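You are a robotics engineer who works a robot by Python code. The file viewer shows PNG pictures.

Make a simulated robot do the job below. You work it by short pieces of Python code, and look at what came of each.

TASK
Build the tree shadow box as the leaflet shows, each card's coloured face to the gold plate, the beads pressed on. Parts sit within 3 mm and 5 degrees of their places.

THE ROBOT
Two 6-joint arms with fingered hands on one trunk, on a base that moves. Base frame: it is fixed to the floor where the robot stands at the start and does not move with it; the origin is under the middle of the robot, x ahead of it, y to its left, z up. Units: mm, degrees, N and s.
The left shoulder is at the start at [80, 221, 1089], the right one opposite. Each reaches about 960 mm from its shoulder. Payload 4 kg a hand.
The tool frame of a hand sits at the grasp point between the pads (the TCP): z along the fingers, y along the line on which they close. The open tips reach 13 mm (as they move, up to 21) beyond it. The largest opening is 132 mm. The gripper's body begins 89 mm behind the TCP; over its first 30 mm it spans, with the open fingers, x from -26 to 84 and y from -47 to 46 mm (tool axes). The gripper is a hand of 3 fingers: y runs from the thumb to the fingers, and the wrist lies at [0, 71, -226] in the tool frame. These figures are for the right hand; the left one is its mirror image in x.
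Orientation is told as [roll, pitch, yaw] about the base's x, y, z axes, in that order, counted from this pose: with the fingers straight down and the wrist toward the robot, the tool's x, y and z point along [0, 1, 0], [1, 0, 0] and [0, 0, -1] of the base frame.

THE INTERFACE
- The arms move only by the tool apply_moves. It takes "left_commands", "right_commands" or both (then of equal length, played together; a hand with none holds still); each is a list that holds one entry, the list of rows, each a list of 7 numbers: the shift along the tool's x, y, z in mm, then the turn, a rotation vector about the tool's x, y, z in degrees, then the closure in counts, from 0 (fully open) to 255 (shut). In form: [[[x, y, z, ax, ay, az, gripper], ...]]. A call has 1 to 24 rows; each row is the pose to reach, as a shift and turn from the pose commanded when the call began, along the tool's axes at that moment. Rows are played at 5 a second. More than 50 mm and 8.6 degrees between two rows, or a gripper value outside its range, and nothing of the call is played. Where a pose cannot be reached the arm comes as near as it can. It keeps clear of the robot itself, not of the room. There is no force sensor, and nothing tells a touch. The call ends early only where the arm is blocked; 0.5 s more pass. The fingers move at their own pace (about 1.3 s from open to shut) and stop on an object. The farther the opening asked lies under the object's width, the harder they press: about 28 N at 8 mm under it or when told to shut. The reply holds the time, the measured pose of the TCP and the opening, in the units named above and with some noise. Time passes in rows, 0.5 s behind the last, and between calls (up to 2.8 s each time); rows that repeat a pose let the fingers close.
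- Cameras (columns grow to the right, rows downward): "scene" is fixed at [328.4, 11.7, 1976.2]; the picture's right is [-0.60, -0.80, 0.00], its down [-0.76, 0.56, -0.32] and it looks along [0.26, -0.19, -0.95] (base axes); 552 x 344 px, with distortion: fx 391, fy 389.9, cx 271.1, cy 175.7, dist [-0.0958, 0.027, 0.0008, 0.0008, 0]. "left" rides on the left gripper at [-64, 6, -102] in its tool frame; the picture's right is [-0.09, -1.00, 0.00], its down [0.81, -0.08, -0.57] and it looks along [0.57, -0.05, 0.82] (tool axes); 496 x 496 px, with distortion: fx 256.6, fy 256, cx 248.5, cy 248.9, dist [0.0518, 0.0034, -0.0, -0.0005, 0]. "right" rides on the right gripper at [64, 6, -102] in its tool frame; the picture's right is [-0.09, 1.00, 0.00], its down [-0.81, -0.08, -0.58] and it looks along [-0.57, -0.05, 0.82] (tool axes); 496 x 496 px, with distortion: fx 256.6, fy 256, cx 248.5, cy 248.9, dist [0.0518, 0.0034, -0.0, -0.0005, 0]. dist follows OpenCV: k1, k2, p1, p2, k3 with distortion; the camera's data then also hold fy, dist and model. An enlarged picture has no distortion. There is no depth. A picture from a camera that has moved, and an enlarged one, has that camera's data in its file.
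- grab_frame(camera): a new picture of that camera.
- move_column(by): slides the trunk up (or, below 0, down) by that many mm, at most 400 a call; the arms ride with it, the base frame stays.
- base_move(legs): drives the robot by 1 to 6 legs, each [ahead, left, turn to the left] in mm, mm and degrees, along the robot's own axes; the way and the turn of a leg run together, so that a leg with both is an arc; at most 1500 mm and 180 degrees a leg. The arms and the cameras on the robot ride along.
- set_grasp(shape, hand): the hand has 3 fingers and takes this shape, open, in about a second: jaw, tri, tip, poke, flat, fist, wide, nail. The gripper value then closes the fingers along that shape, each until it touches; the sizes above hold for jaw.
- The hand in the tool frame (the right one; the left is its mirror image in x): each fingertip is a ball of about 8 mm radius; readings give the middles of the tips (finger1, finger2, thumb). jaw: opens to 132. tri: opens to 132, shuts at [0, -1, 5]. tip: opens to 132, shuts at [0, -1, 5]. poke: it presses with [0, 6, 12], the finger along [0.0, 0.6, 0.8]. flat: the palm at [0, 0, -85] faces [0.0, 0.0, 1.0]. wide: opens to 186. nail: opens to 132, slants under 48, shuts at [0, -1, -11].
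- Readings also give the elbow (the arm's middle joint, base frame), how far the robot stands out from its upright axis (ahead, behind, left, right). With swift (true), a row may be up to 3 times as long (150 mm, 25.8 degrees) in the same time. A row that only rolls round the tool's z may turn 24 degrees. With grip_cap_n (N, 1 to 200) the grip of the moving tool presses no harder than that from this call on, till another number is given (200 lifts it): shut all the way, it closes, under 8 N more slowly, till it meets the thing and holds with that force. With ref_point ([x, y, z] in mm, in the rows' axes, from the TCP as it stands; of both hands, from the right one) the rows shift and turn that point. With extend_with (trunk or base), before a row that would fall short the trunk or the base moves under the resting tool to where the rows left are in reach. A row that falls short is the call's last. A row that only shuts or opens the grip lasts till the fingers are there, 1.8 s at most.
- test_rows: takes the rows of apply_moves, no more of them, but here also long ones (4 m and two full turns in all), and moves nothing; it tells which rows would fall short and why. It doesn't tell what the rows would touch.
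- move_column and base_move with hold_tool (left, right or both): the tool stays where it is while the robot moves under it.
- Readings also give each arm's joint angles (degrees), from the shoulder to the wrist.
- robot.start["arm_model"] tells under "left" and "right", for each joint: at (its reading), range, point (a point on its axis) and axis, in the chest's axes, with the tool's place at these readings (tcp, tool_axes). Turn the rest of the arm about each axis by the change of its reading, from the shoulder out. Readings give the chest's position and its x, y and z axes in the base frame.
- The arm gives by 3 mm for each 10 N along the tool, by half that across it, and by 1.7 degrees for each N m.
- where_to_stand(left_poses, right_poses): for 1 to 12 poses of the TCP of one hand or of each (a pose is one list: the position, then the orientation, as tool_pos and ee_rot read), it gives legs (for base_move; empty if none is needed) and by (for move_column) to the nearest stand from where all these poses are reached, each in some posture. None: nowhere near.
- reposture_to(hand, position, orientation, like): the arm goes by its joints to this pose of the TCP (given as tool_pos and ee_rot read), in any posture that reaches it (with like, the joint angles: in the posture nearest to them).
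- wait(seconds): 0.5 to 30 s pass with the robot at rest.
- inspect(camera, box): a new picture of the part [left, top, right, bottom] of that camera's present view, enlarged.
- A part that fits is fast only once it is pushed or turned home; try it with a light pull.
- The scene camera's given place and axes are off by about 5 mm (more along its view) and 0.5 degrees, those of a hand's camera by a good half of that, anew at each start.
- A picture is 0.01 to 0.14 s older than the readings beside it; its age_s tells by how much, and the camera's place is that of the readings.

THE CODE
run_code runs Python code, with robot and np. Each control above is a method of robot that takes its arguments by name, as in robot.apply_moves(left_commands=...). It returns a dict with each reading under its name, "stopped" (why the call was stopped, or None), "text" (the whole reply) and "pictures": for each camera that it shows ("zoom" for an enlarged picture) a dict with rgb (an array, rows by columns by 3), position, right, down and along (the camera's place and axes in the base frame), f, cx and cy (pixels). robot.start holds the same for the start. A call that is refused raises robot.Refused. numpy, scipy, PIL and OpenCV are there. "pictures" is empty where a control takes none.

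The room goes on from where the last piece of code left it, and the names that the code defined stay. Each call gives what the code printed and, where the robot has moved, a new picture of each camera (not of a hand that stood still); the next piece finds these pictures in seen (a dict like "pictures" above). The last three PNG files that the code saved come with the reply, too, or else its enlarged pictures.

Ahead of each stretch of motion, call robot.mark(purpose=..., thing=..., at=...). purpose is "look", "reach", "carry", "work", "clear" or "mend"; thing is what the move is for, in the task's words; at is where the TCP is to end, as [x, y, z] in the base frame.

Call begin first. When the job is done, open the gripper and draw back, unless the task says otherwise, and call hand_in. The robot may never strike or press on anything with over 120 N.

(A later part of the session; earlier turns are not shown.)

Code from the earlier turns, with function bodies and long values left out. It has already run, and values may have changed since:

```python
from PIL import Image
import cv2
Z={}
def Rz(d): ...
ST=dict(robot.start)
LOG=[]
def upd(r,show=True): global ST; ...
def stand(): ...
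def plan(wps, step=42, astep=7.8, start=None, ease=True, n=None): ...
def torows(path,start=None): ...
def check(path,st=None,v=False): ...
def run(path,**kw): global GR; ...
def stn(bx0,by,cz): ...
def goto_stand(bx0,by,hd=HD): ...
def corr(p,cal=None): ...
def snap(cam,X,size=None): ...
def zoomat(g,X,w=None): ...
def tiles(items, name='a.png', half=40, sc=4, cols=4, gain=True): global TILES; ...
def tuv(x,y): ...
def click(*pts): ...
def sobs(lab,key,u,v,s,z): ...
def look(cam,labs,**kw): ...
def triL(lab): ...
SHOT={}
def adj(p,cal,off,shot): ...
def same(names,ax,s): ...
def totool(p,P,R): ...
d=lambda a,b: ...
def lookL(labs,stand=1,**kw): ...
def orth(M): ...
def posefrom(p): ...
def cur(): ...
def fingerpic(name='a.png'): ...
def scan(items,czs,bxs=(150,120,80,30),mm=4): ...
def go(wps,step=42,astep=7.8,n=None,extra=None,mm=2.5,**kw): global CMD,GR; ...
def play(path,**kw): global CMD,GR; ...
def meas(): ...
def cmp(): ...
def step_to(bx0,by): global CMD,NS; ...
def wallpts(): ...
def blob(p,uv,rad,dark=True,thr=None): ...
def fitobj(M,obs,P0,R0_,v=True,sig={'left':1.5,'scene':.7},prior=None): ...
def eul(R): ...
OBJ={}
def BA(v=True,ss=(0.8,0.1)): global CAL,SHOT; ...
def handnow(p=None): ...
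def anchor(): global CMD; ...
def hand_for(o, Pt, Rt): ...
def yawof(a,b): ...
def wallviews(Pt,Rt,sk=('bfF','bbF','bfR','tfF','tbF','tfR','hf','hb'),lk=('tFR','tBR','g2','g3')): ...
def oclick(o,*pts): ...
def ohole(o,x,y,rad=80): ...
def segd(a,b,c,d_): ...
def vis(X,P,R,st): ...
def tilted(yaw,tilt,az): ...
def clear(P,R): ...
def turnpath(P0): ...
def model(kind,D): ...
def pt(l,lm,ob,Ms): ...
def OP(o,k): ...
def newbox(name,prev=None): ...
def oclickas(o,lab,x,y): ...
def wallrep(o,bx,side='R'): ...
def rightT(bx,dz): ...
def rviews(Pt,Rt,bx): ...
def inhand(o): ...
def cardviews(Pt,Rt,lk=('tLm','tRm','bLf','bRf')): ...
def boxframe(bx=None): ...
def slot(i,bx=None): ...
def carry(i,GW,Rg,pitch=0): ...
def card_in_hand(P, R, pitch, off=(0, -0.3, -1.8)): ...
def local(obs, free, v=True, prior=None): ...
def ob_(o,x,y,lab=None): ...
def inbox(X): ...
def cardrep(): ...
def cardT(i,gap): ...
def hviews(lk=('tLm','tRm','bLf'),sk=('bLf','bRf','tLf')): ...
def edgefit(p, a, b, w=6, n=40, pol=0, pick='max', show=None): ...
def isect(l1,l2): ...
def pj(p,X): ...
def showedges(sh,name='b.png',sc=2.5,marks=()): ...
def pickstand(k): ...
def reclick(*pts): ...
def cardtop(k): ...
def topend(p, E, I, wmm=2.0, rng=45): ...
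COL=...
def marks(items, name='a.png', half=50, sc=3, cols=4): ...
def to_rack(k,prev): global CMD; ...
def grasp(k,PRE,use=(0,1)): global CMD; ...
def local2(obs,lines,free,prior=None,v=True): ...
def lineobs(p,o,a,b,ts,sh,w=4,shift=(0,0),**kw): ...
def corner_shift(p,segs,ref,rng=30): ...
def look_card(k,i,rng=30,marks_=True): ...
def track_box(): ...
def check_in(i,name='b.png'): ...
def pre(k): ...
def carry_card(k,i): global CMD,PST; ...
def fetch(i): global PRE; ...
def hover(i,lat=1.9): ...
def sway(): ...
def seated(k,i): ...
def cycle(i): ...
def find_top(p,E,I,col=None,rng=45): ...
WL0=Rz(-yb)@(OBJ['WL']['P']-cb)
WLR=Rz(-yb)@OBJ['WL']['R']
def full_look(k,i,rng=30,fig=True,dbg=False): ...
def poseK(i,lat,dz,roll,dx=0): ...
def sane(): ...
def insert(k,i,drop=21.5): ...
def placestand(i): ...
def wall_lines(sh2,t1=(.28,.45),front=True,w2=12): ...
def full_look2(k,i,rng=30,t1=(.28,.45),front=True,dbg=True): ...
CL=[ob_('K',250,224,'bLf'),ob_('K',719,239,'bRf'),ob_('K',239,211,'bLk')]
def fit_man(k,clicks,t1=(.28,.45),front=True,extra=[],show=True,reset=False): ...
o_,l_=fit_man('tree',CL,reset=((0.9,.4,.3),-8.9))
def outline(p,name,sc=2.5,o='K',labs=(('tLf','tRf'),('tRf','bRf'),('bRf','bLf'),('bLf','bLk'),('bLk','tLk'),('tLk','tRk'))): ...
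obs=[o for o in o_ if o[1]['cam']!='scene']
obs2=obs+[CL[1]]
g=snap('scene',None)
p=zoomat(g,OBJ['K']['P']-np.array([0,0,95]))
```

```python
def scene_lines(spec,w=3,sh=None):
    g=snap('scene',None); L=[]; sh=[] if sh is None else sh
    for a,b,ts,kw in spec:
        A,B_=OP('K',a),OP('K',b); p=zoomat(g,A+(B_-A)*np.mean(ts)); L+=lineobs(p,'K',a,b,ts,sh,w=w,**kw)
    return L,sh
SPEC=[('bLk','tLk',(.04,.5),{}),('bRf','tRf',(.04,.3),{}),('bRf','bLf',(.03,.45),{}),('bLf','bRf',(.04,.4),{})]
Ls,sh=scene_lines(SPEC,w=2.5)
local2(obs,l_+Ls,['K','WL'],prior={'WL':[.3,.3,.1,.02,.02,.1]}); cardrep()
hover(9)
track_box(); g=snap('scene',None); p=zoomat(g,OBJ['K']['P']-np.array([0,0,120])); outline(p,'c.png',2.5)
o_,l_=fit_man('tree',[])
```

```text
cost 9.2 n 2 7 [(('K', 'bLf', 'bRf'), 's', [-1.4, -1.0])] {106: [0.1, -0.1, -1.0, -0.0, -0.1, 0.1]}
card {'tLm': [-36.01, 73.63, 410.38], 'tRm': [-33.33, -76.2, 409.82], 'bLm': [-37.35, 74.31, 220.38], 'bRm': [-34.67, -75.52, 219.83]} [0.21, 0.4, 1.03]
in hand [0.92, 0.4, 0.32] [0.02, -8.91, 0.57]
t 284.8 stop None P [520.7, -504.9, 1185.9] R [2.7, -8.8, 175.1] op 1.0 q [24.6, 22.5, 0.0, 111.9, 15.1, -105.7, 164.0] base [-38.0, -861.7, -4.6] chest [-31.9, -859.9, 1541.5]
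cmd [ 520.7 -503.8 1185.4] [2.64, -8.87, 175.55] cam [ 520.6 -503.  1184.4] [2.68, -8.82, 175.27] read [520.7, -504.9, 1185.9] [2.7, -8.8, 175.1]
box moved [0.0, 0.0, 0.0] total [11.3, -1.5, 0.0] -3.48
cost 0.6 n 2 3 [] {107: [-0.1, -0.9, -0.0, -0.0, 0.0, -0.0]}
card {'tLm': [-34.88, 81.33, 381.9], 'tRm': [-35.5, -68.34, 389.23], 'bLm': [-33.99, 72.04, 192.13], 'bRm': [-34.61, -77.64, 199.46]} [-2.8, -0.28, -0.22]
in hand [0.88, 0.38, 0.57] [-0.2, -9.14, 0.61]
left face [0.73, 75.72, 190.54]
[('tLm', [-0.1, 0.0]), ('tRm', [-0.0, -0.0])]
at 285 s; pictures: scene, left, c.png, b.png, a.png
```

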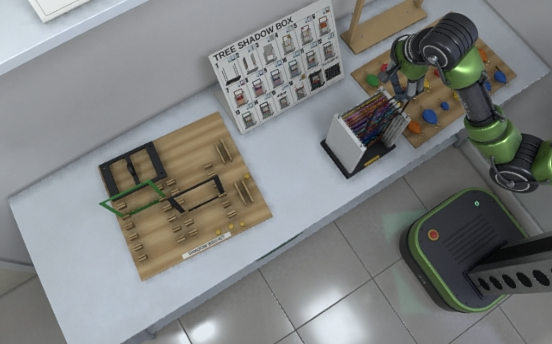

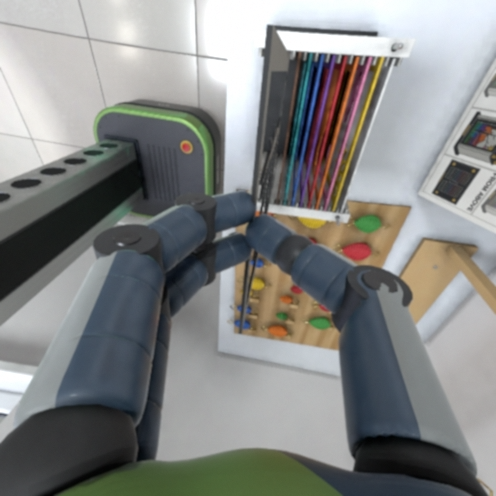

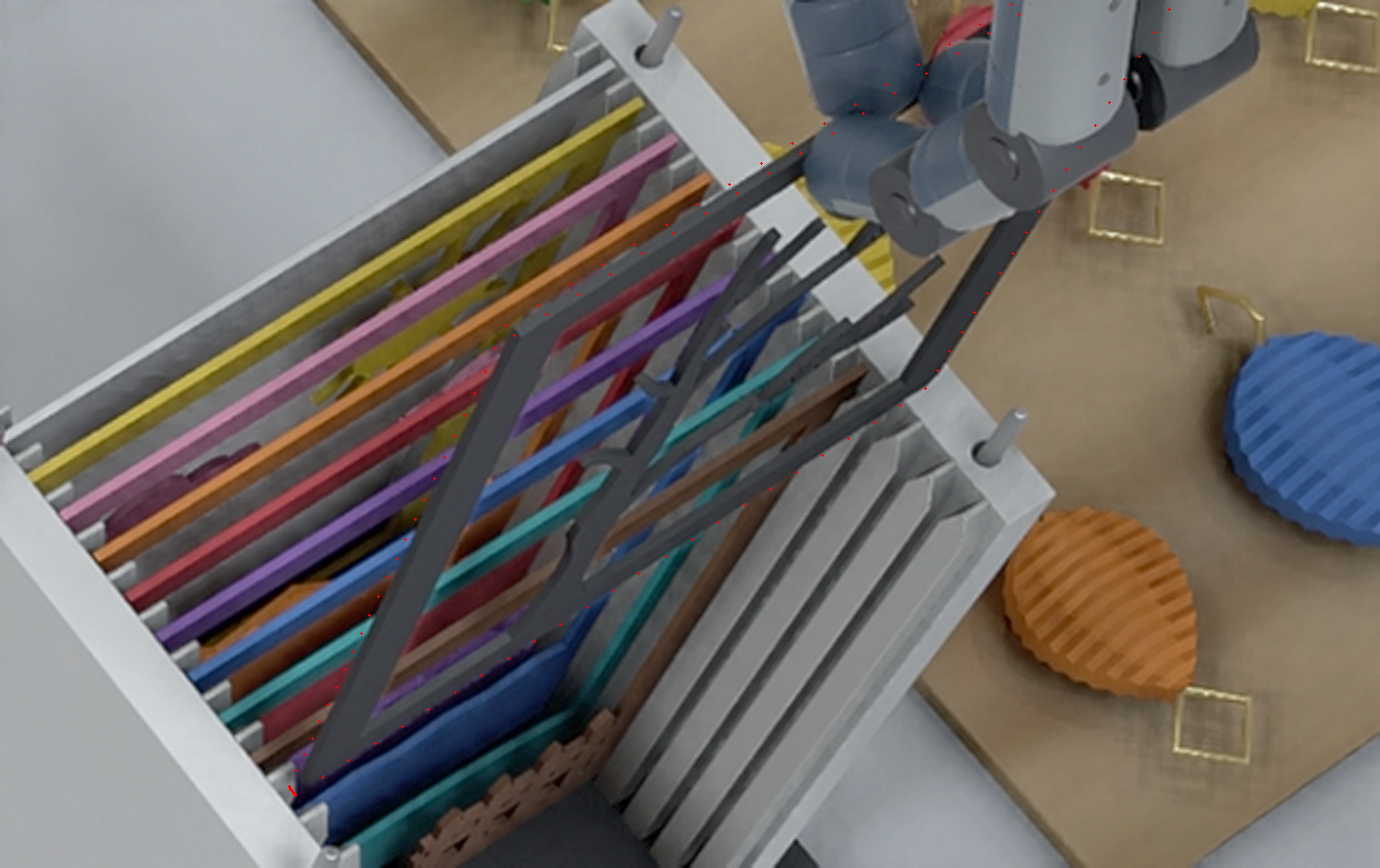

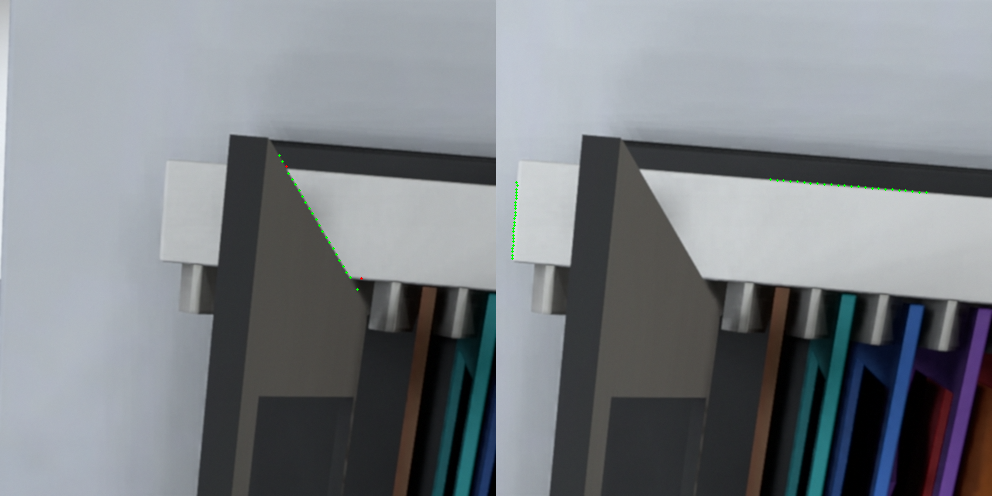

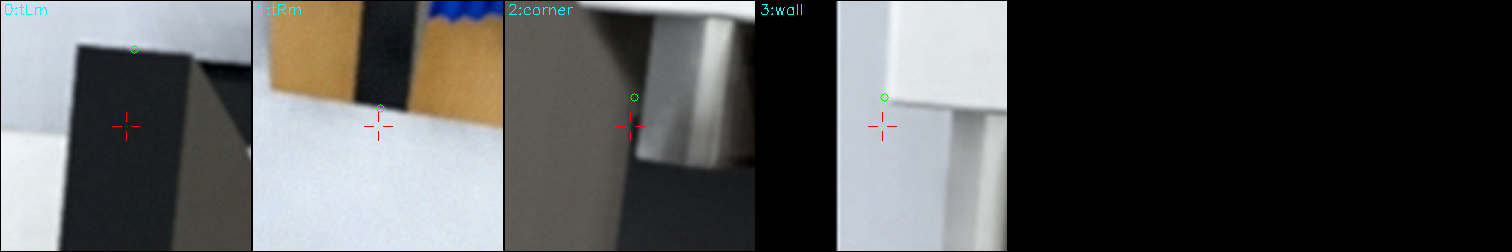

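```python
Ls,sh=scene_lines([('bLk','tLk',(.04,.5),{}),('bRf','tRf',(.04,.3),{}),('bRf','bLf',(.02,.45),{}),('bLf','bRf',(.04,.4),{})],w=5)
local2(o_,l_+Ls,['K','WL'],prior={'WL':[.3,.3,.1,.02,.02,.1]}); cardrep()
it=look('scene',[('bLf',OP('K','bLf')),('bRf',OP('K','bRf'))])+lookL([('bLk',OP('K','bLk'))]); 
marks([(l,p,X,pj(p,X)) for l,p,X in it],'a.png',half=50,sc=5,cols=3); showedges(sh,'b.png',1.0)
```

```text
no edge K bLk tLk 0.33
no edge K bLf bRf 0.5
cost 1.1 n 2 5 [] {107: [-0.3, -1.0, 0.2, -0.0, -0.0, -0.0]}
card {'tLm': [-35.05, 81.3, 382.13], 'tRm': [-35.8, -68.38, 389.42], 'bLm': [-34.22, 72.06, 192.36], 'bRm': [-34.97, -77.62, 199.65]} [-2.79, -0.26, -0.27]
in hand [0.88, 0.39, 0.55] [-0.19, -9.11, 0.6]
at 285 s; pictures: a.png
```

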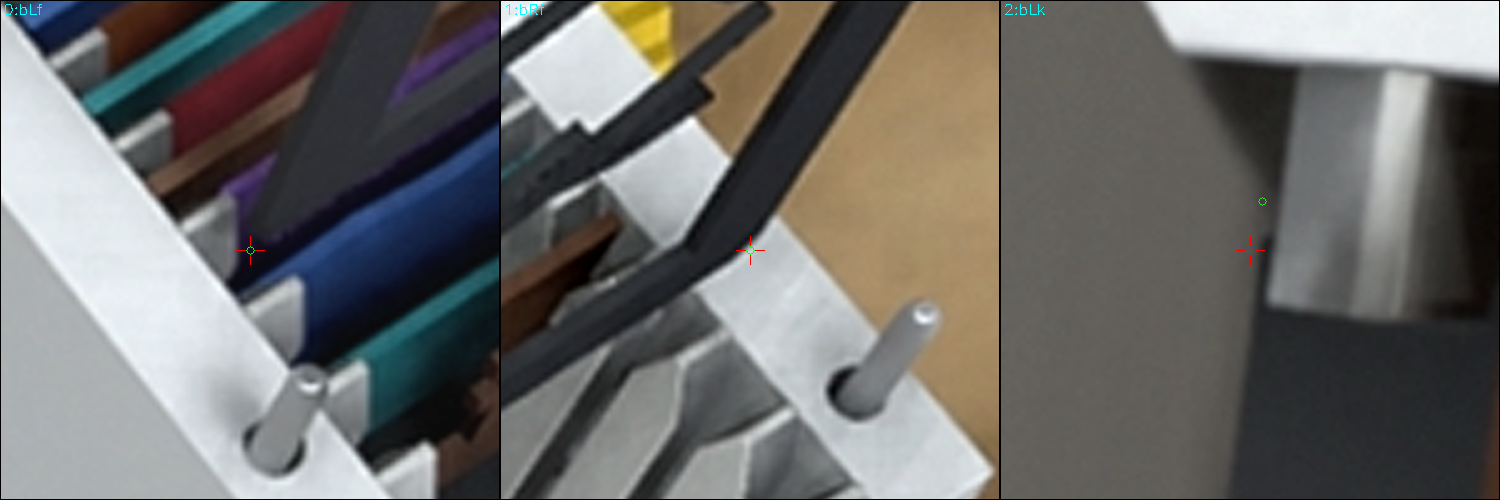

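```python
cycle(9)
```

```text
t 289.1 stop None P [519.9, -510.3, 1009.4] R [-0.4, -9.1, 176.0] op 14.9 q [22.4, 10.6, 0.0, 96.7, 10.9, -78.2, 158.6] base [-38.0, -861.7, -4.6] chest [-32.2, -859.9, 1541.5]
cmd [ 520.3 -510.7 1007.6] [-0.09, -9.11, 175.94] cam [ 518.5 -510.3 1008.2] [-0.31, -9.15, 176.15] read [519.9, -510.3, 1009.4] [-0.4, -9.1, 176.0]
[[-12.0, 16.0, 5.4], [12.4, 14.6, 5.4], [-0.2, -16.7, 3.9]]
seated tree [[-35.54, 74.72, 190.0], [-35.87, -76.66, 190.0]] width 151.4
t 291.1 stop None P [639.0, -373.2, 1037.7] R [-0.3, -7.1, 170.8] op 11.4 q [32.1, 37.4, 0.0, 59.9, 19.9, -70.8, 140.9] base [-38.0, -861.7, -4.6] chest [-31.7, -859.4, 1541.6]
t 295.1 stop None P [791.4, 166.3, 1035.7] R [-0.3, -7.2, 170.7] op 11.4 q [32.1, 37.5, 0.0, 59.8, 19.9, -70.8, 140.9] base [111.8, -319.2, -4.5] chest [119.1, -318.2, 1541.4]
t 296.2 stop None P [790.2, 156.7, 998.9] R [-0.3, -7.3, 170.7] op 11.4 q [31.4, 36.7, 0.0, 54.9, 20.4, -65.3, 139.5] base [111.8, -319.2, -4.5] chest [118.0, -320.2, 1540.6]
greenL seen minus expected (back,left) [ 3.2 -0.6]
greenR seen minus expected (back,left) [ 2.6 -1.2]
t 298.7 stop None P [794.4, 157.0, 972.6] R [0.2, -7.0, 170.1] op 0.6 q [31.4, 38.5, 0.0, 47.3, 22.1, -60.1, 136.6] base [111.8, -319.2, -4.5] chest [118.1, -319.8, 1540.5]
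[[-12.2, 6.5, 3.2], [12.1, 5.7, 4.9], [0.2, -6.8, 2.6]]
t 301.6 stop None P [679.1, 30.8, 1210.2] R [0.0, -9.6, 176.5] op 0.4 q [22.6, 25.3, 0.0, 112.5, 11.3, -108.6, 164.9] base [111.8, -319.2, -4.5] chest [117.9, -320.3, 1540.5]
t 304.7 stop None P [505.7, -509.4, 1211.5] R [-0.1, -9.6, 176.9] op 0.4 q [22.6, 25.4, 0.0, 112.3, 11.4, -108.6, 164.8] base [-55.8, -863.0, -4.1] chest [-53.3, -864.9, 1541.1]
box moved [0.0, 0.0, 0.0] total [11.3, -1.5, 0.0] -3.48
no edge WL tfF tfR 0.21
cost 1.8 n 2 6 [] {114: [0.4, -0.9, -0.2, -0.1, 0.0, 0.0]}
card {'tLm': [-50.39, 77.22, 417.18], 'tRm': [-48.69, -72.63, 416.89], 'bLm': [-52.3, 77.56, 227.18], 'bRm': [-50.61, -72.29, 226.9]} [0.11, 0.58, 0.65]
in hand [0.23, 0.72, -4.05] [-0.04, -8.9, 0.39]
left face [0.73, 75.78, 190.54]
t 306.2 stop None P [509.8, -504.8, 1179.7] R [2.4, -8.9, 175.7] op 0.6 q [23.9, 22.8, 0.0, 109.9, 14.3, -103.9, 164.2] base [-55.8, -862.6, -4.1] chest [-51.5, -861.7, 1539.9]
cmd [ 510.3 -503.7 1181. ] [2.55, -8.88, 175.74] cam [ 510.3 -504.5 1178.1] [2.4, -8.94, 175.78] read [509.8, -504.8, 1179.7] [2.4, -8.9, 175.7]
box moved [0.0, 0.0, 0.0] total [11.3, -1.5, 0.0] -3.48
cost 0.8 n 2 7 [] {115: [-0.2, -0.1, 0.0, -0.0, 0.0, -0.0]}
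card {'tLm': [-44.73, 80.87, 381.27], 'tRm': [-45.11, -68.9, 386.51], 'bLm': [-46.07, 74.22, 191.38], 'bRm': [-46.45, -75.54, 196.63]} [-2.01, 0.4, -0.16]
in hand [0.26, 0.43, -4.05] [0.34, -8.57, 0.24]
left face [0.76, 75.7, 190.54]
sane True
at 306 s; pictures: scene, right, left, b.png, c.png, a.png
```

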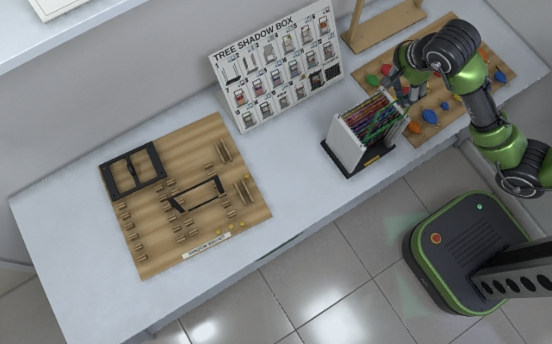

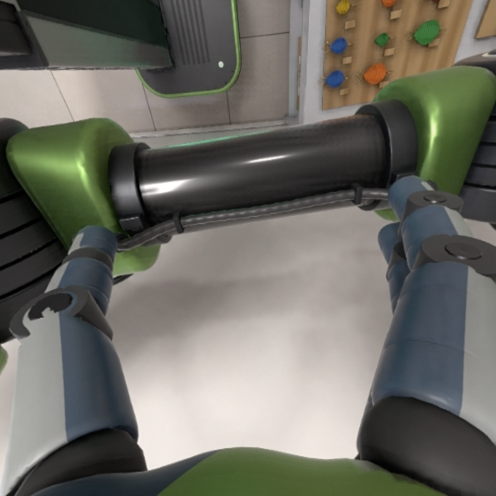

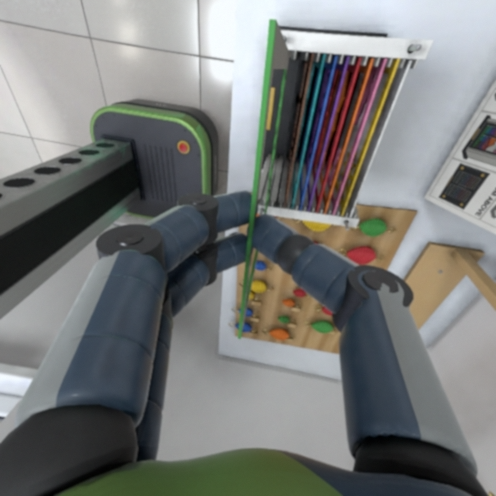

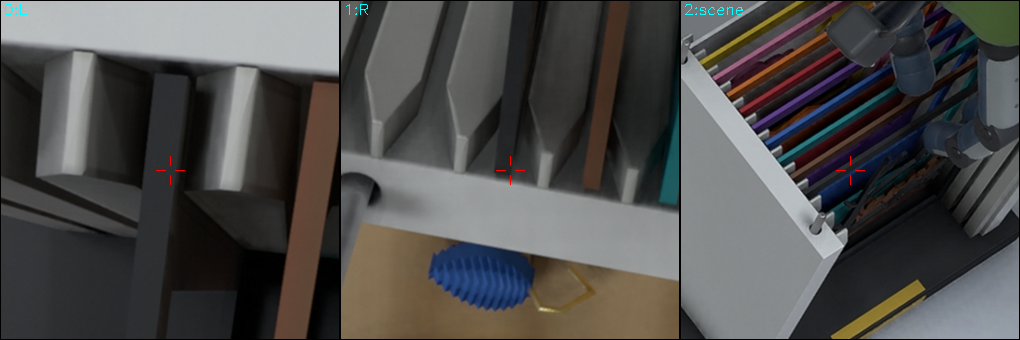

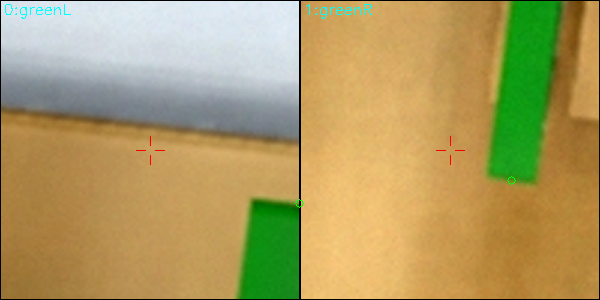

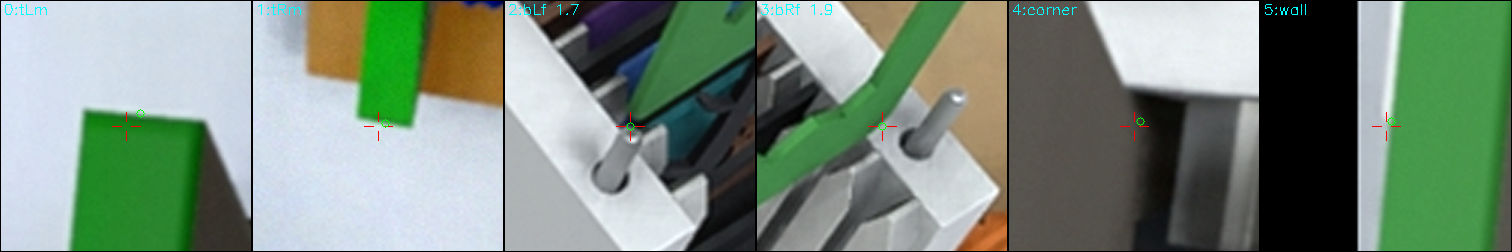

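```python
insert('green',10)
if seated('green',10):
    k='frame'; PRE,ok=to_rack(k,'green'); marks(PRE,'c.png',cols=2); print(ok)
else: print('check the seat')
```

```text
t 310.4 stop None P [509.6, -512.1, 1009.6] R [0.4, -8.5, 176.0] op 16.0 q [22.2, 11.7, 0.0, 95.2, 11.9, -77.6, 158.8] base [-55.8, -862.6, -4.1] chest [-51.5, -861.5, 1539.9]
cmd [ 509.7 -510.7 1007.6] [0.38, -8.57, 176.23] cam [ 509.6 -511.1 1008.2] [0.6, -8.62, 176.08] read [509.6, -512.1, 1009.6] [0.4, -8.5, 176.0]
[[-11.8, 15.3, 4.7], [11.6, 14.9, 4.9], [0.3, -15.7, 4.1]]
seated green [[-45.42, 74.95, 190.0], [-45.13, -76.43, 190.0]] width 151.4
t 312.6 stop None P [544.8, -270.5, 1036.7] R [0.4, -7.0, 170.1] op 10.8 q [44.2, 36.4, 0.0, 61.6, 25.6, -76.7, 129.1] base [-55.8, -862.6, -4.1] chest [-52.6, -859.5, 1541.1]
t 315.3 stop None P [703.5, -11.1, 1036.0] R [0.4, -7.0, 169.6] op 10.8 q [44.2, 36.4, 0.0, 61.6, 25.6, -76.7, 129.2] base [91.9, -597.7, -4.9] chest [102.7, -593.0, 1540.7]
t 316.7 stop None P [693.2, 0.3, 999.4] R [0.0, -6.8, 170.1] op 10.8 q [45.7, 36.2, 0.0, 55.9, 26.6, -71.4, 125.3] base [91.9, -597.9, -4.9] chest [102.5, -594.8, 1541.0]
frameL seen minus expected (back,left) [-0.6 -0.3]
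frameR seen minus expected (back,left) [-0.5 -0.2]
True
at 317 s; pictures: scene, right, left, b.png, c.png
```

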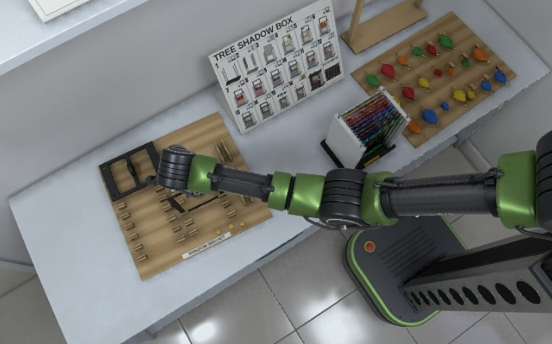

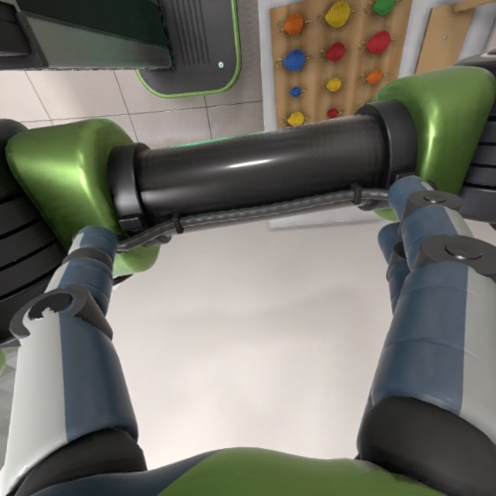

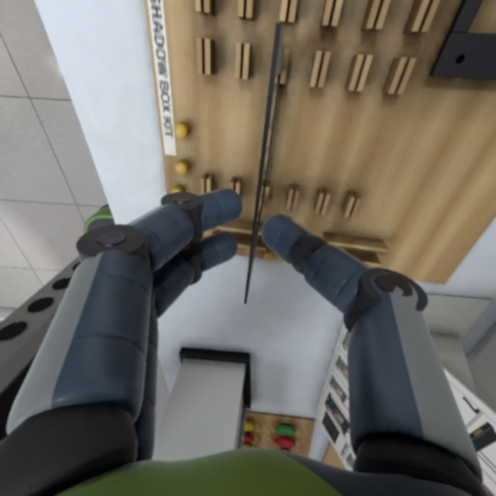

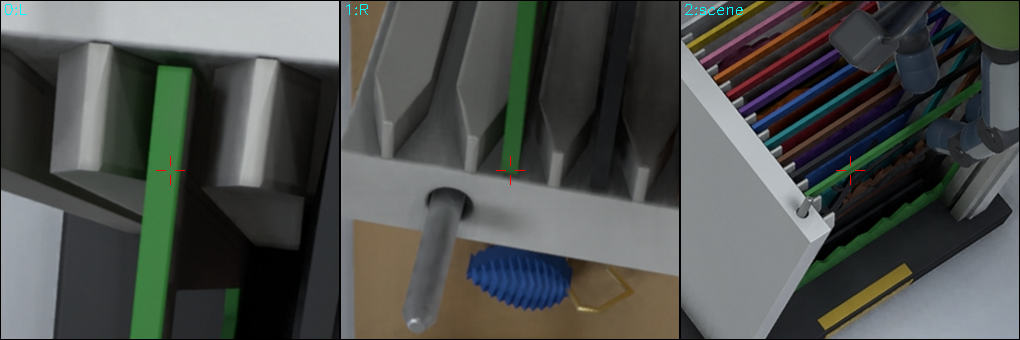

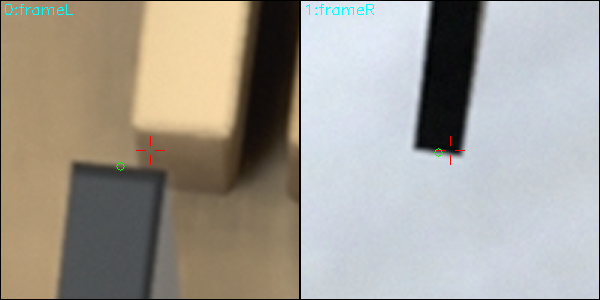

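```python
def zL(box):
    p=robot.inspect(camera='left',box=box)['pictures']['zoom']; p['cam']='left'; p['shot']=len(LOG); p['tcp']=cur(); p['stand']=1; return p
Z['bd1']=zL([140,108,223,191]); Z['lid1']=zL([413,5,496,88]); Z['bd2']=zL([228,215,311,298])
Image.fromarray(np.hstack([cv2.resize(Z[k]['rgb'],None,fx=1.1,fy=1.1,interpolation=cv2.INTER_CUBIC) for k in('bd1','lid1','bd2')])).save('a.png')
print(Z['bd1']['rgb'].shape, Z['bd1']['f'])
```

```text
(496, 496, 3) 1550.6
at 317 s; pictures: a.png
```

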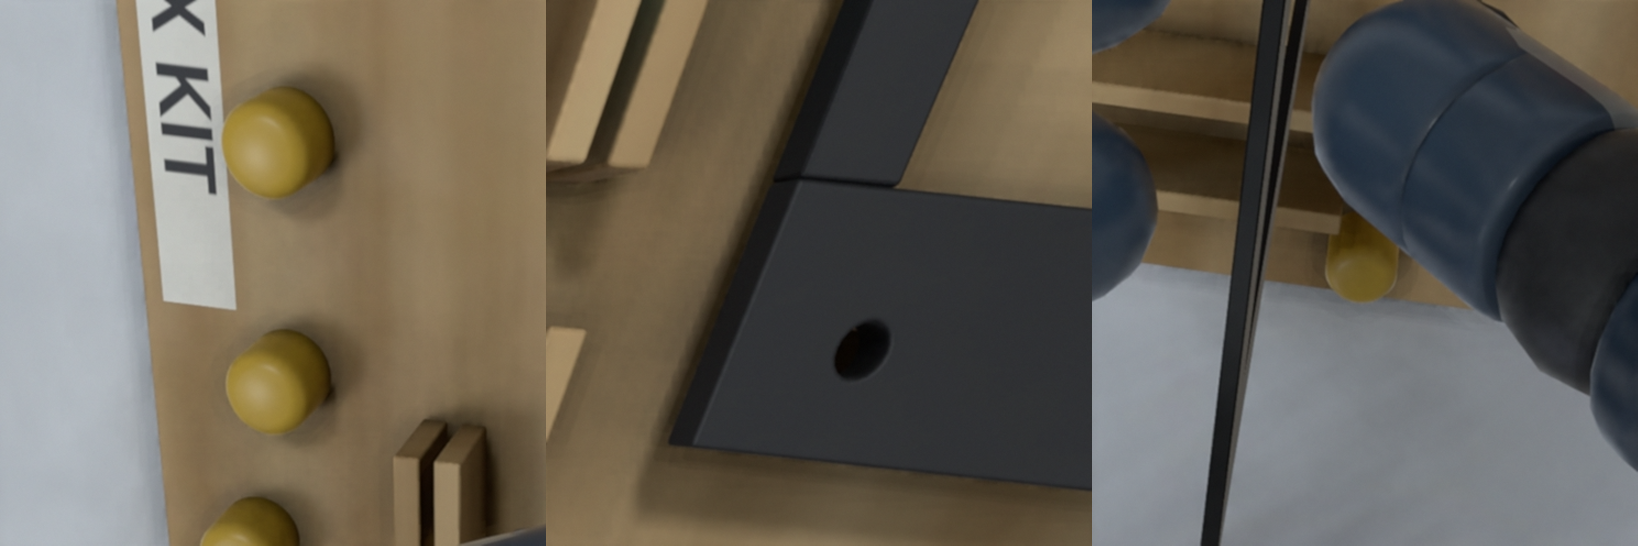

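```python
grasp('frame',PRE); carry_card('frame',11); full_look('frame',11,dbg=True); print(sane())
```

```text
t 318.9 stop None P [692.6, 1.8, 974.4] R [-0.2, -7.3, 170.3] op 0.1 q [45.7, 37.4, 0.0, 49.5, 26.9, -66.9, 123.0] base [91.9, -597.9, -4.9] chest [102.4, -594.9, 1541.0]
[[-12.1, 7.5, 4.9], [12.6, 6.8, 4.9], [1.4, -6.4, 2.4]]
t 322.2 stop None P [651.7, -248.0, 1211.4] R [-0.1, -9.7, 176.6] op 0.1 q [22.8, 24.0, 0.0, 114.8, 11.1, -109.7, 165.2] base [91.9, -597.9, -4.9] chest [100.3, -596.0, 1541.0]
t 325.2 stop None P [500.4, -506.6, 1210.7] R [0.0, -9.7, 176.7] op 0.1 q [22.8, 24.1, 0.0, 114.8, 11.2, -109.7, 165.2] base [-49.9, -856.0, -4.7] chest [-47.9, -855.3, 1541.0]
box moved [-0.01, 0.0, -0.0] total [11.3, -1.5, 0.0] -3.48
no edge K bLk tLk 0.54
no edge K bRf tRf 0.42
no edge K tLk bLk 0.33
no edge WL tfF tbF 0.54
no edge WL tfF tfR 0.29
cost 49.6 n 2 2 [(('K', 'bLf', 'bRf'), 's', [0.8, -7.2]), (('K', 'bRf', 'bLf'), 's', [0.7, -6.5])] {122: [-0.0, 0.0, -0.0, 0.0, 0.0, 0.0]}
card {'tLm': [-61.35, 85.56, 358.01], 'tRm': [-54.67, -45.65, 430.09], 'bLm': [-63.28, -5.99, 191.53], 'bRm': [-56.6, -137.2, 263.61]} [-28.76, 1.74, 1.96]
in hand [-14.6, 1.05, 18.08] [-29.09, -8.06, 1.76]
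left face [0.73, 75.65, 190.54]
False
at 325 s; pictures: scene, right, left, b.png, c.png, a.png
```

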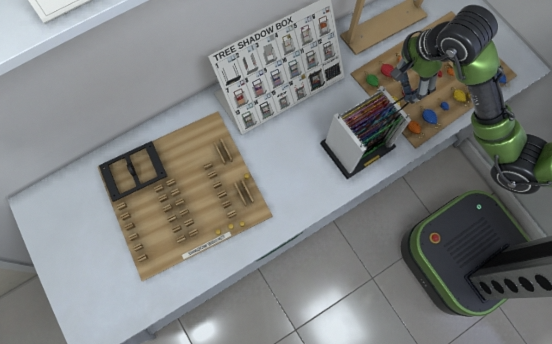

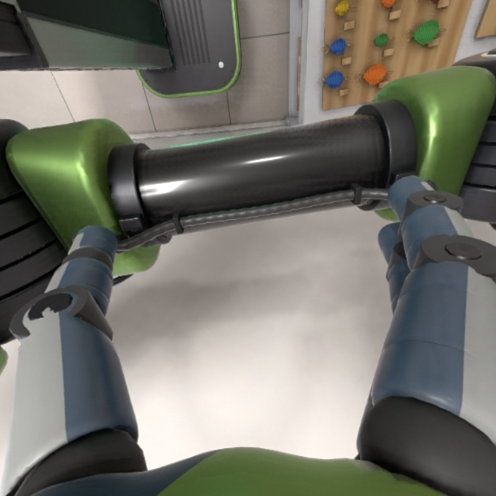

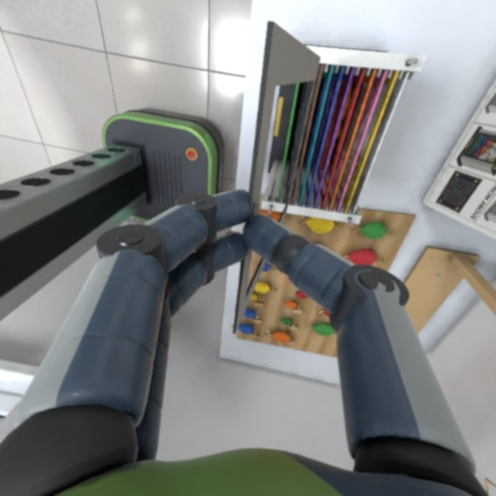

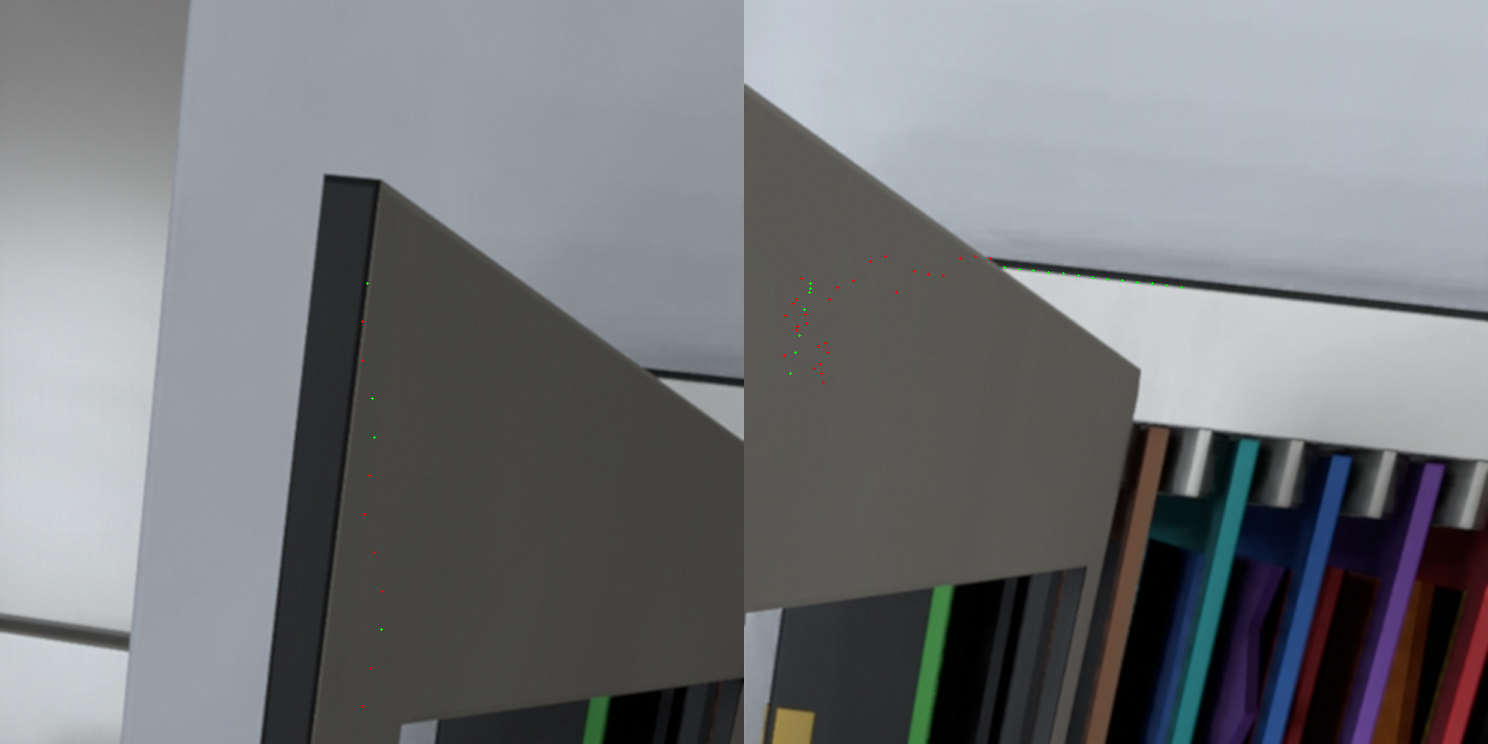

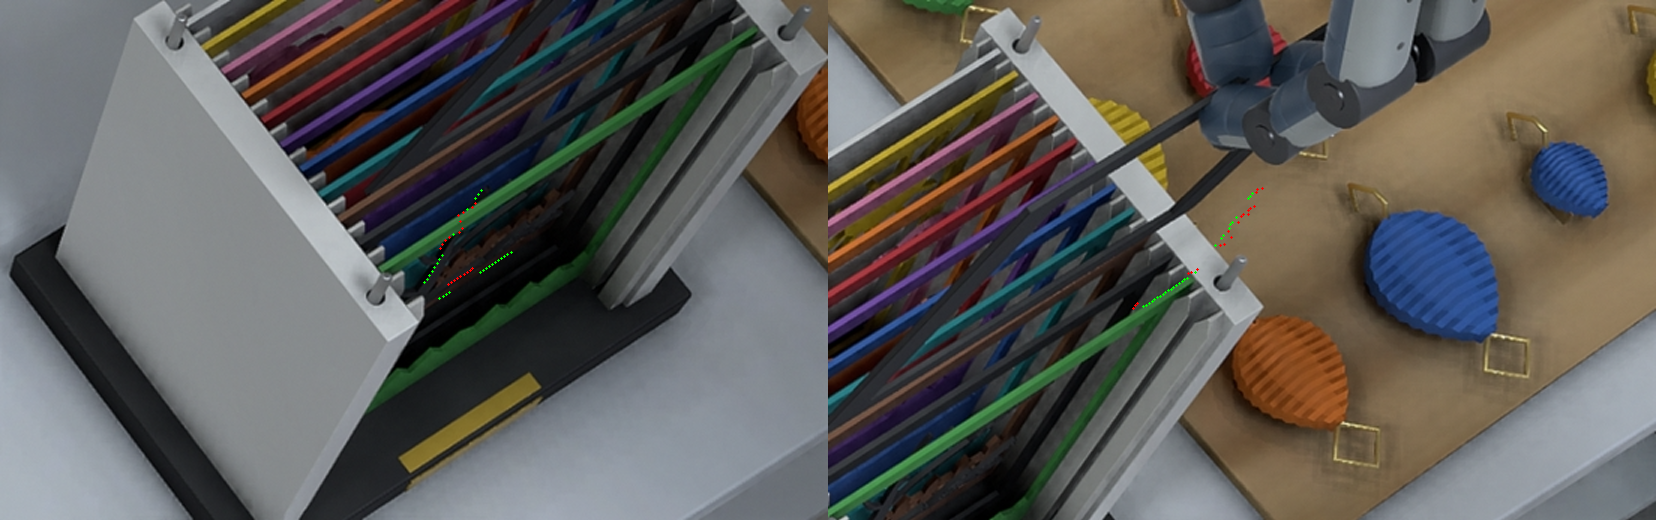

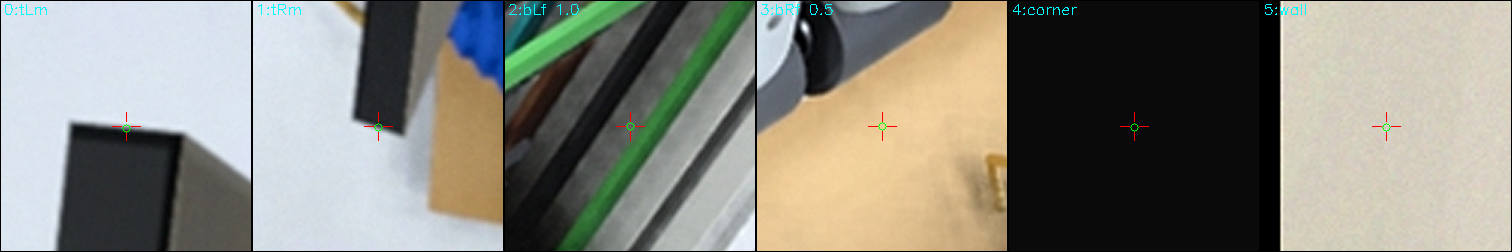

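```python
SHOT.pop(('left',len(LOG)),None); P,R=cur(); Pc,Rc=card_in_hand(P,R,-16.5,(0,0,-2)); OBJ['K']=dict(kind='card',P=Pc,R=Rc)
cb,yb=boxframe(); OBJ['WL']=dict(kind='wall',P=cb+Rz(yb)@WL0,R=Rz(yb)@WLR)
print(ST['left_fingertips'],ST['left_opening'])
it=lookL([('tLm',OP('K','tLm')),('tRm',OP('K','tRm')),('bLk',OP('K','bLk'))])+look('scene',[('bLf',OP('K','bLf')),('bRf',OP('K','bRf')),('tLf',OP('K','tLf'))]); tiles(it,'a.png',half=80,sc=3,cols=3)
```

```text
[[-11.5, 6.9, 5.9], [12.6, 6.7, 5.2], [0.3, -5.0, 2.6]] 0.1
at 325 s; pictures: a.png
```

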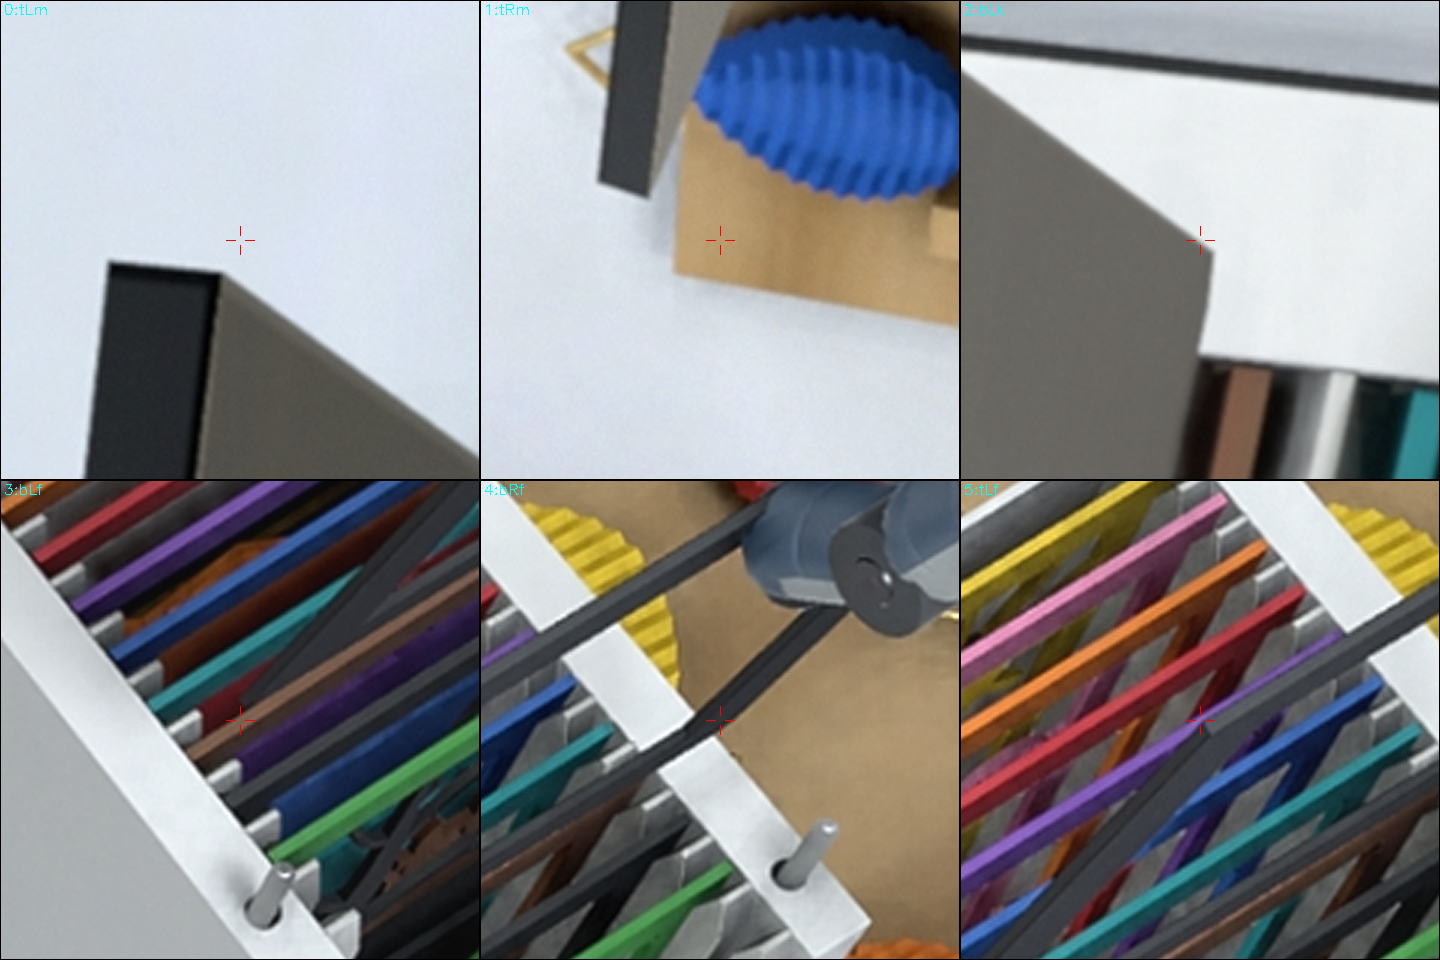

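```python
CL=[ob_('K',165,267,'tLm'),ob_('K',623,190,'tRm'),ob_('K',1215,253,'bLk')]
sh2=[]
def wl_lines(sh2,t1=(.45,.7)):
    pw=lookL([('w',OP('WL','tfF')*(1-np.mean(t1))+OP('WL','tbF')*np.mean(t1))])[0][1]
    L=lineobs(pw,'WL','tfF','tbF',t1,sh2,w=14)
    pb=lookL([('w',OP('WL','tbR'))])[0][1]
    L+=lineobs(pb,'WL','tbF','tbR',(.12,.88),sh2,w=10)
    return L
Lw=wl_lines(sh2)
local2(CL,Lw,['K','WL'],prior={'WL':[.3,.3,.1,.02,.02,.1]}); cardrep()
Ls,sh=scene_lines([('bLk','tLk',(.04,.5),{}),('bRf','tRf',(.04,.3),{}),('bRf','bLf',(.02,.2),{})],w=4)
local2(CL,Lw+Ls,['K','WL'],prior={'WL':[.3,.3,.1,.02,.02,.1]}); cardrep()
showedges(sh2,'b.png',1.0); showedges(sh,'c.png',1.0)
g=snap('scene',None); p=zoomat(g,OBJ['K']['P']-np.array([0,0,130])); outline(p,'a.png',2.5)
```

```text
cost 0.8 n 3 2 [] {122: [0.4, -0.9, 0.1, -0.0, -0.0, -0.0]}
card {'tLm': [-54.62, 78.95, 412.57], 'tRm': [-56.54, -70.9, 412.38], 'bLm': [-30.17, 78.88, 224.15], 'bRm': [-32.09, -70.96, 223.95]} [0.08, -7.39, -0.74]
in hand [0.3, 2.3, -0.25] [0.27, -17.17, -1.0]
no edge K bLk tLk 0.38
no edge K bRf bLf 0.54
cost 1.2 n 3 3 [] {122: [0.4, -0.9, 0.2, -0.0, -0.0, -0.0]}
card {'tLm': [-54.64, 79.01, 412.66], 'tRm': [-56.59, -70.83, 412.46], 'bLm': [-30.28, 78.95, 224.22], 'bRm': [-32.23, -70.89, 224.02]} [0.08, -7.36, -0.75]
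in hand [0.3, 2.31, -0.25] [0.27, -17.16, -1.0]
at 325 s; pictures: b.png, c.png, a.png
```

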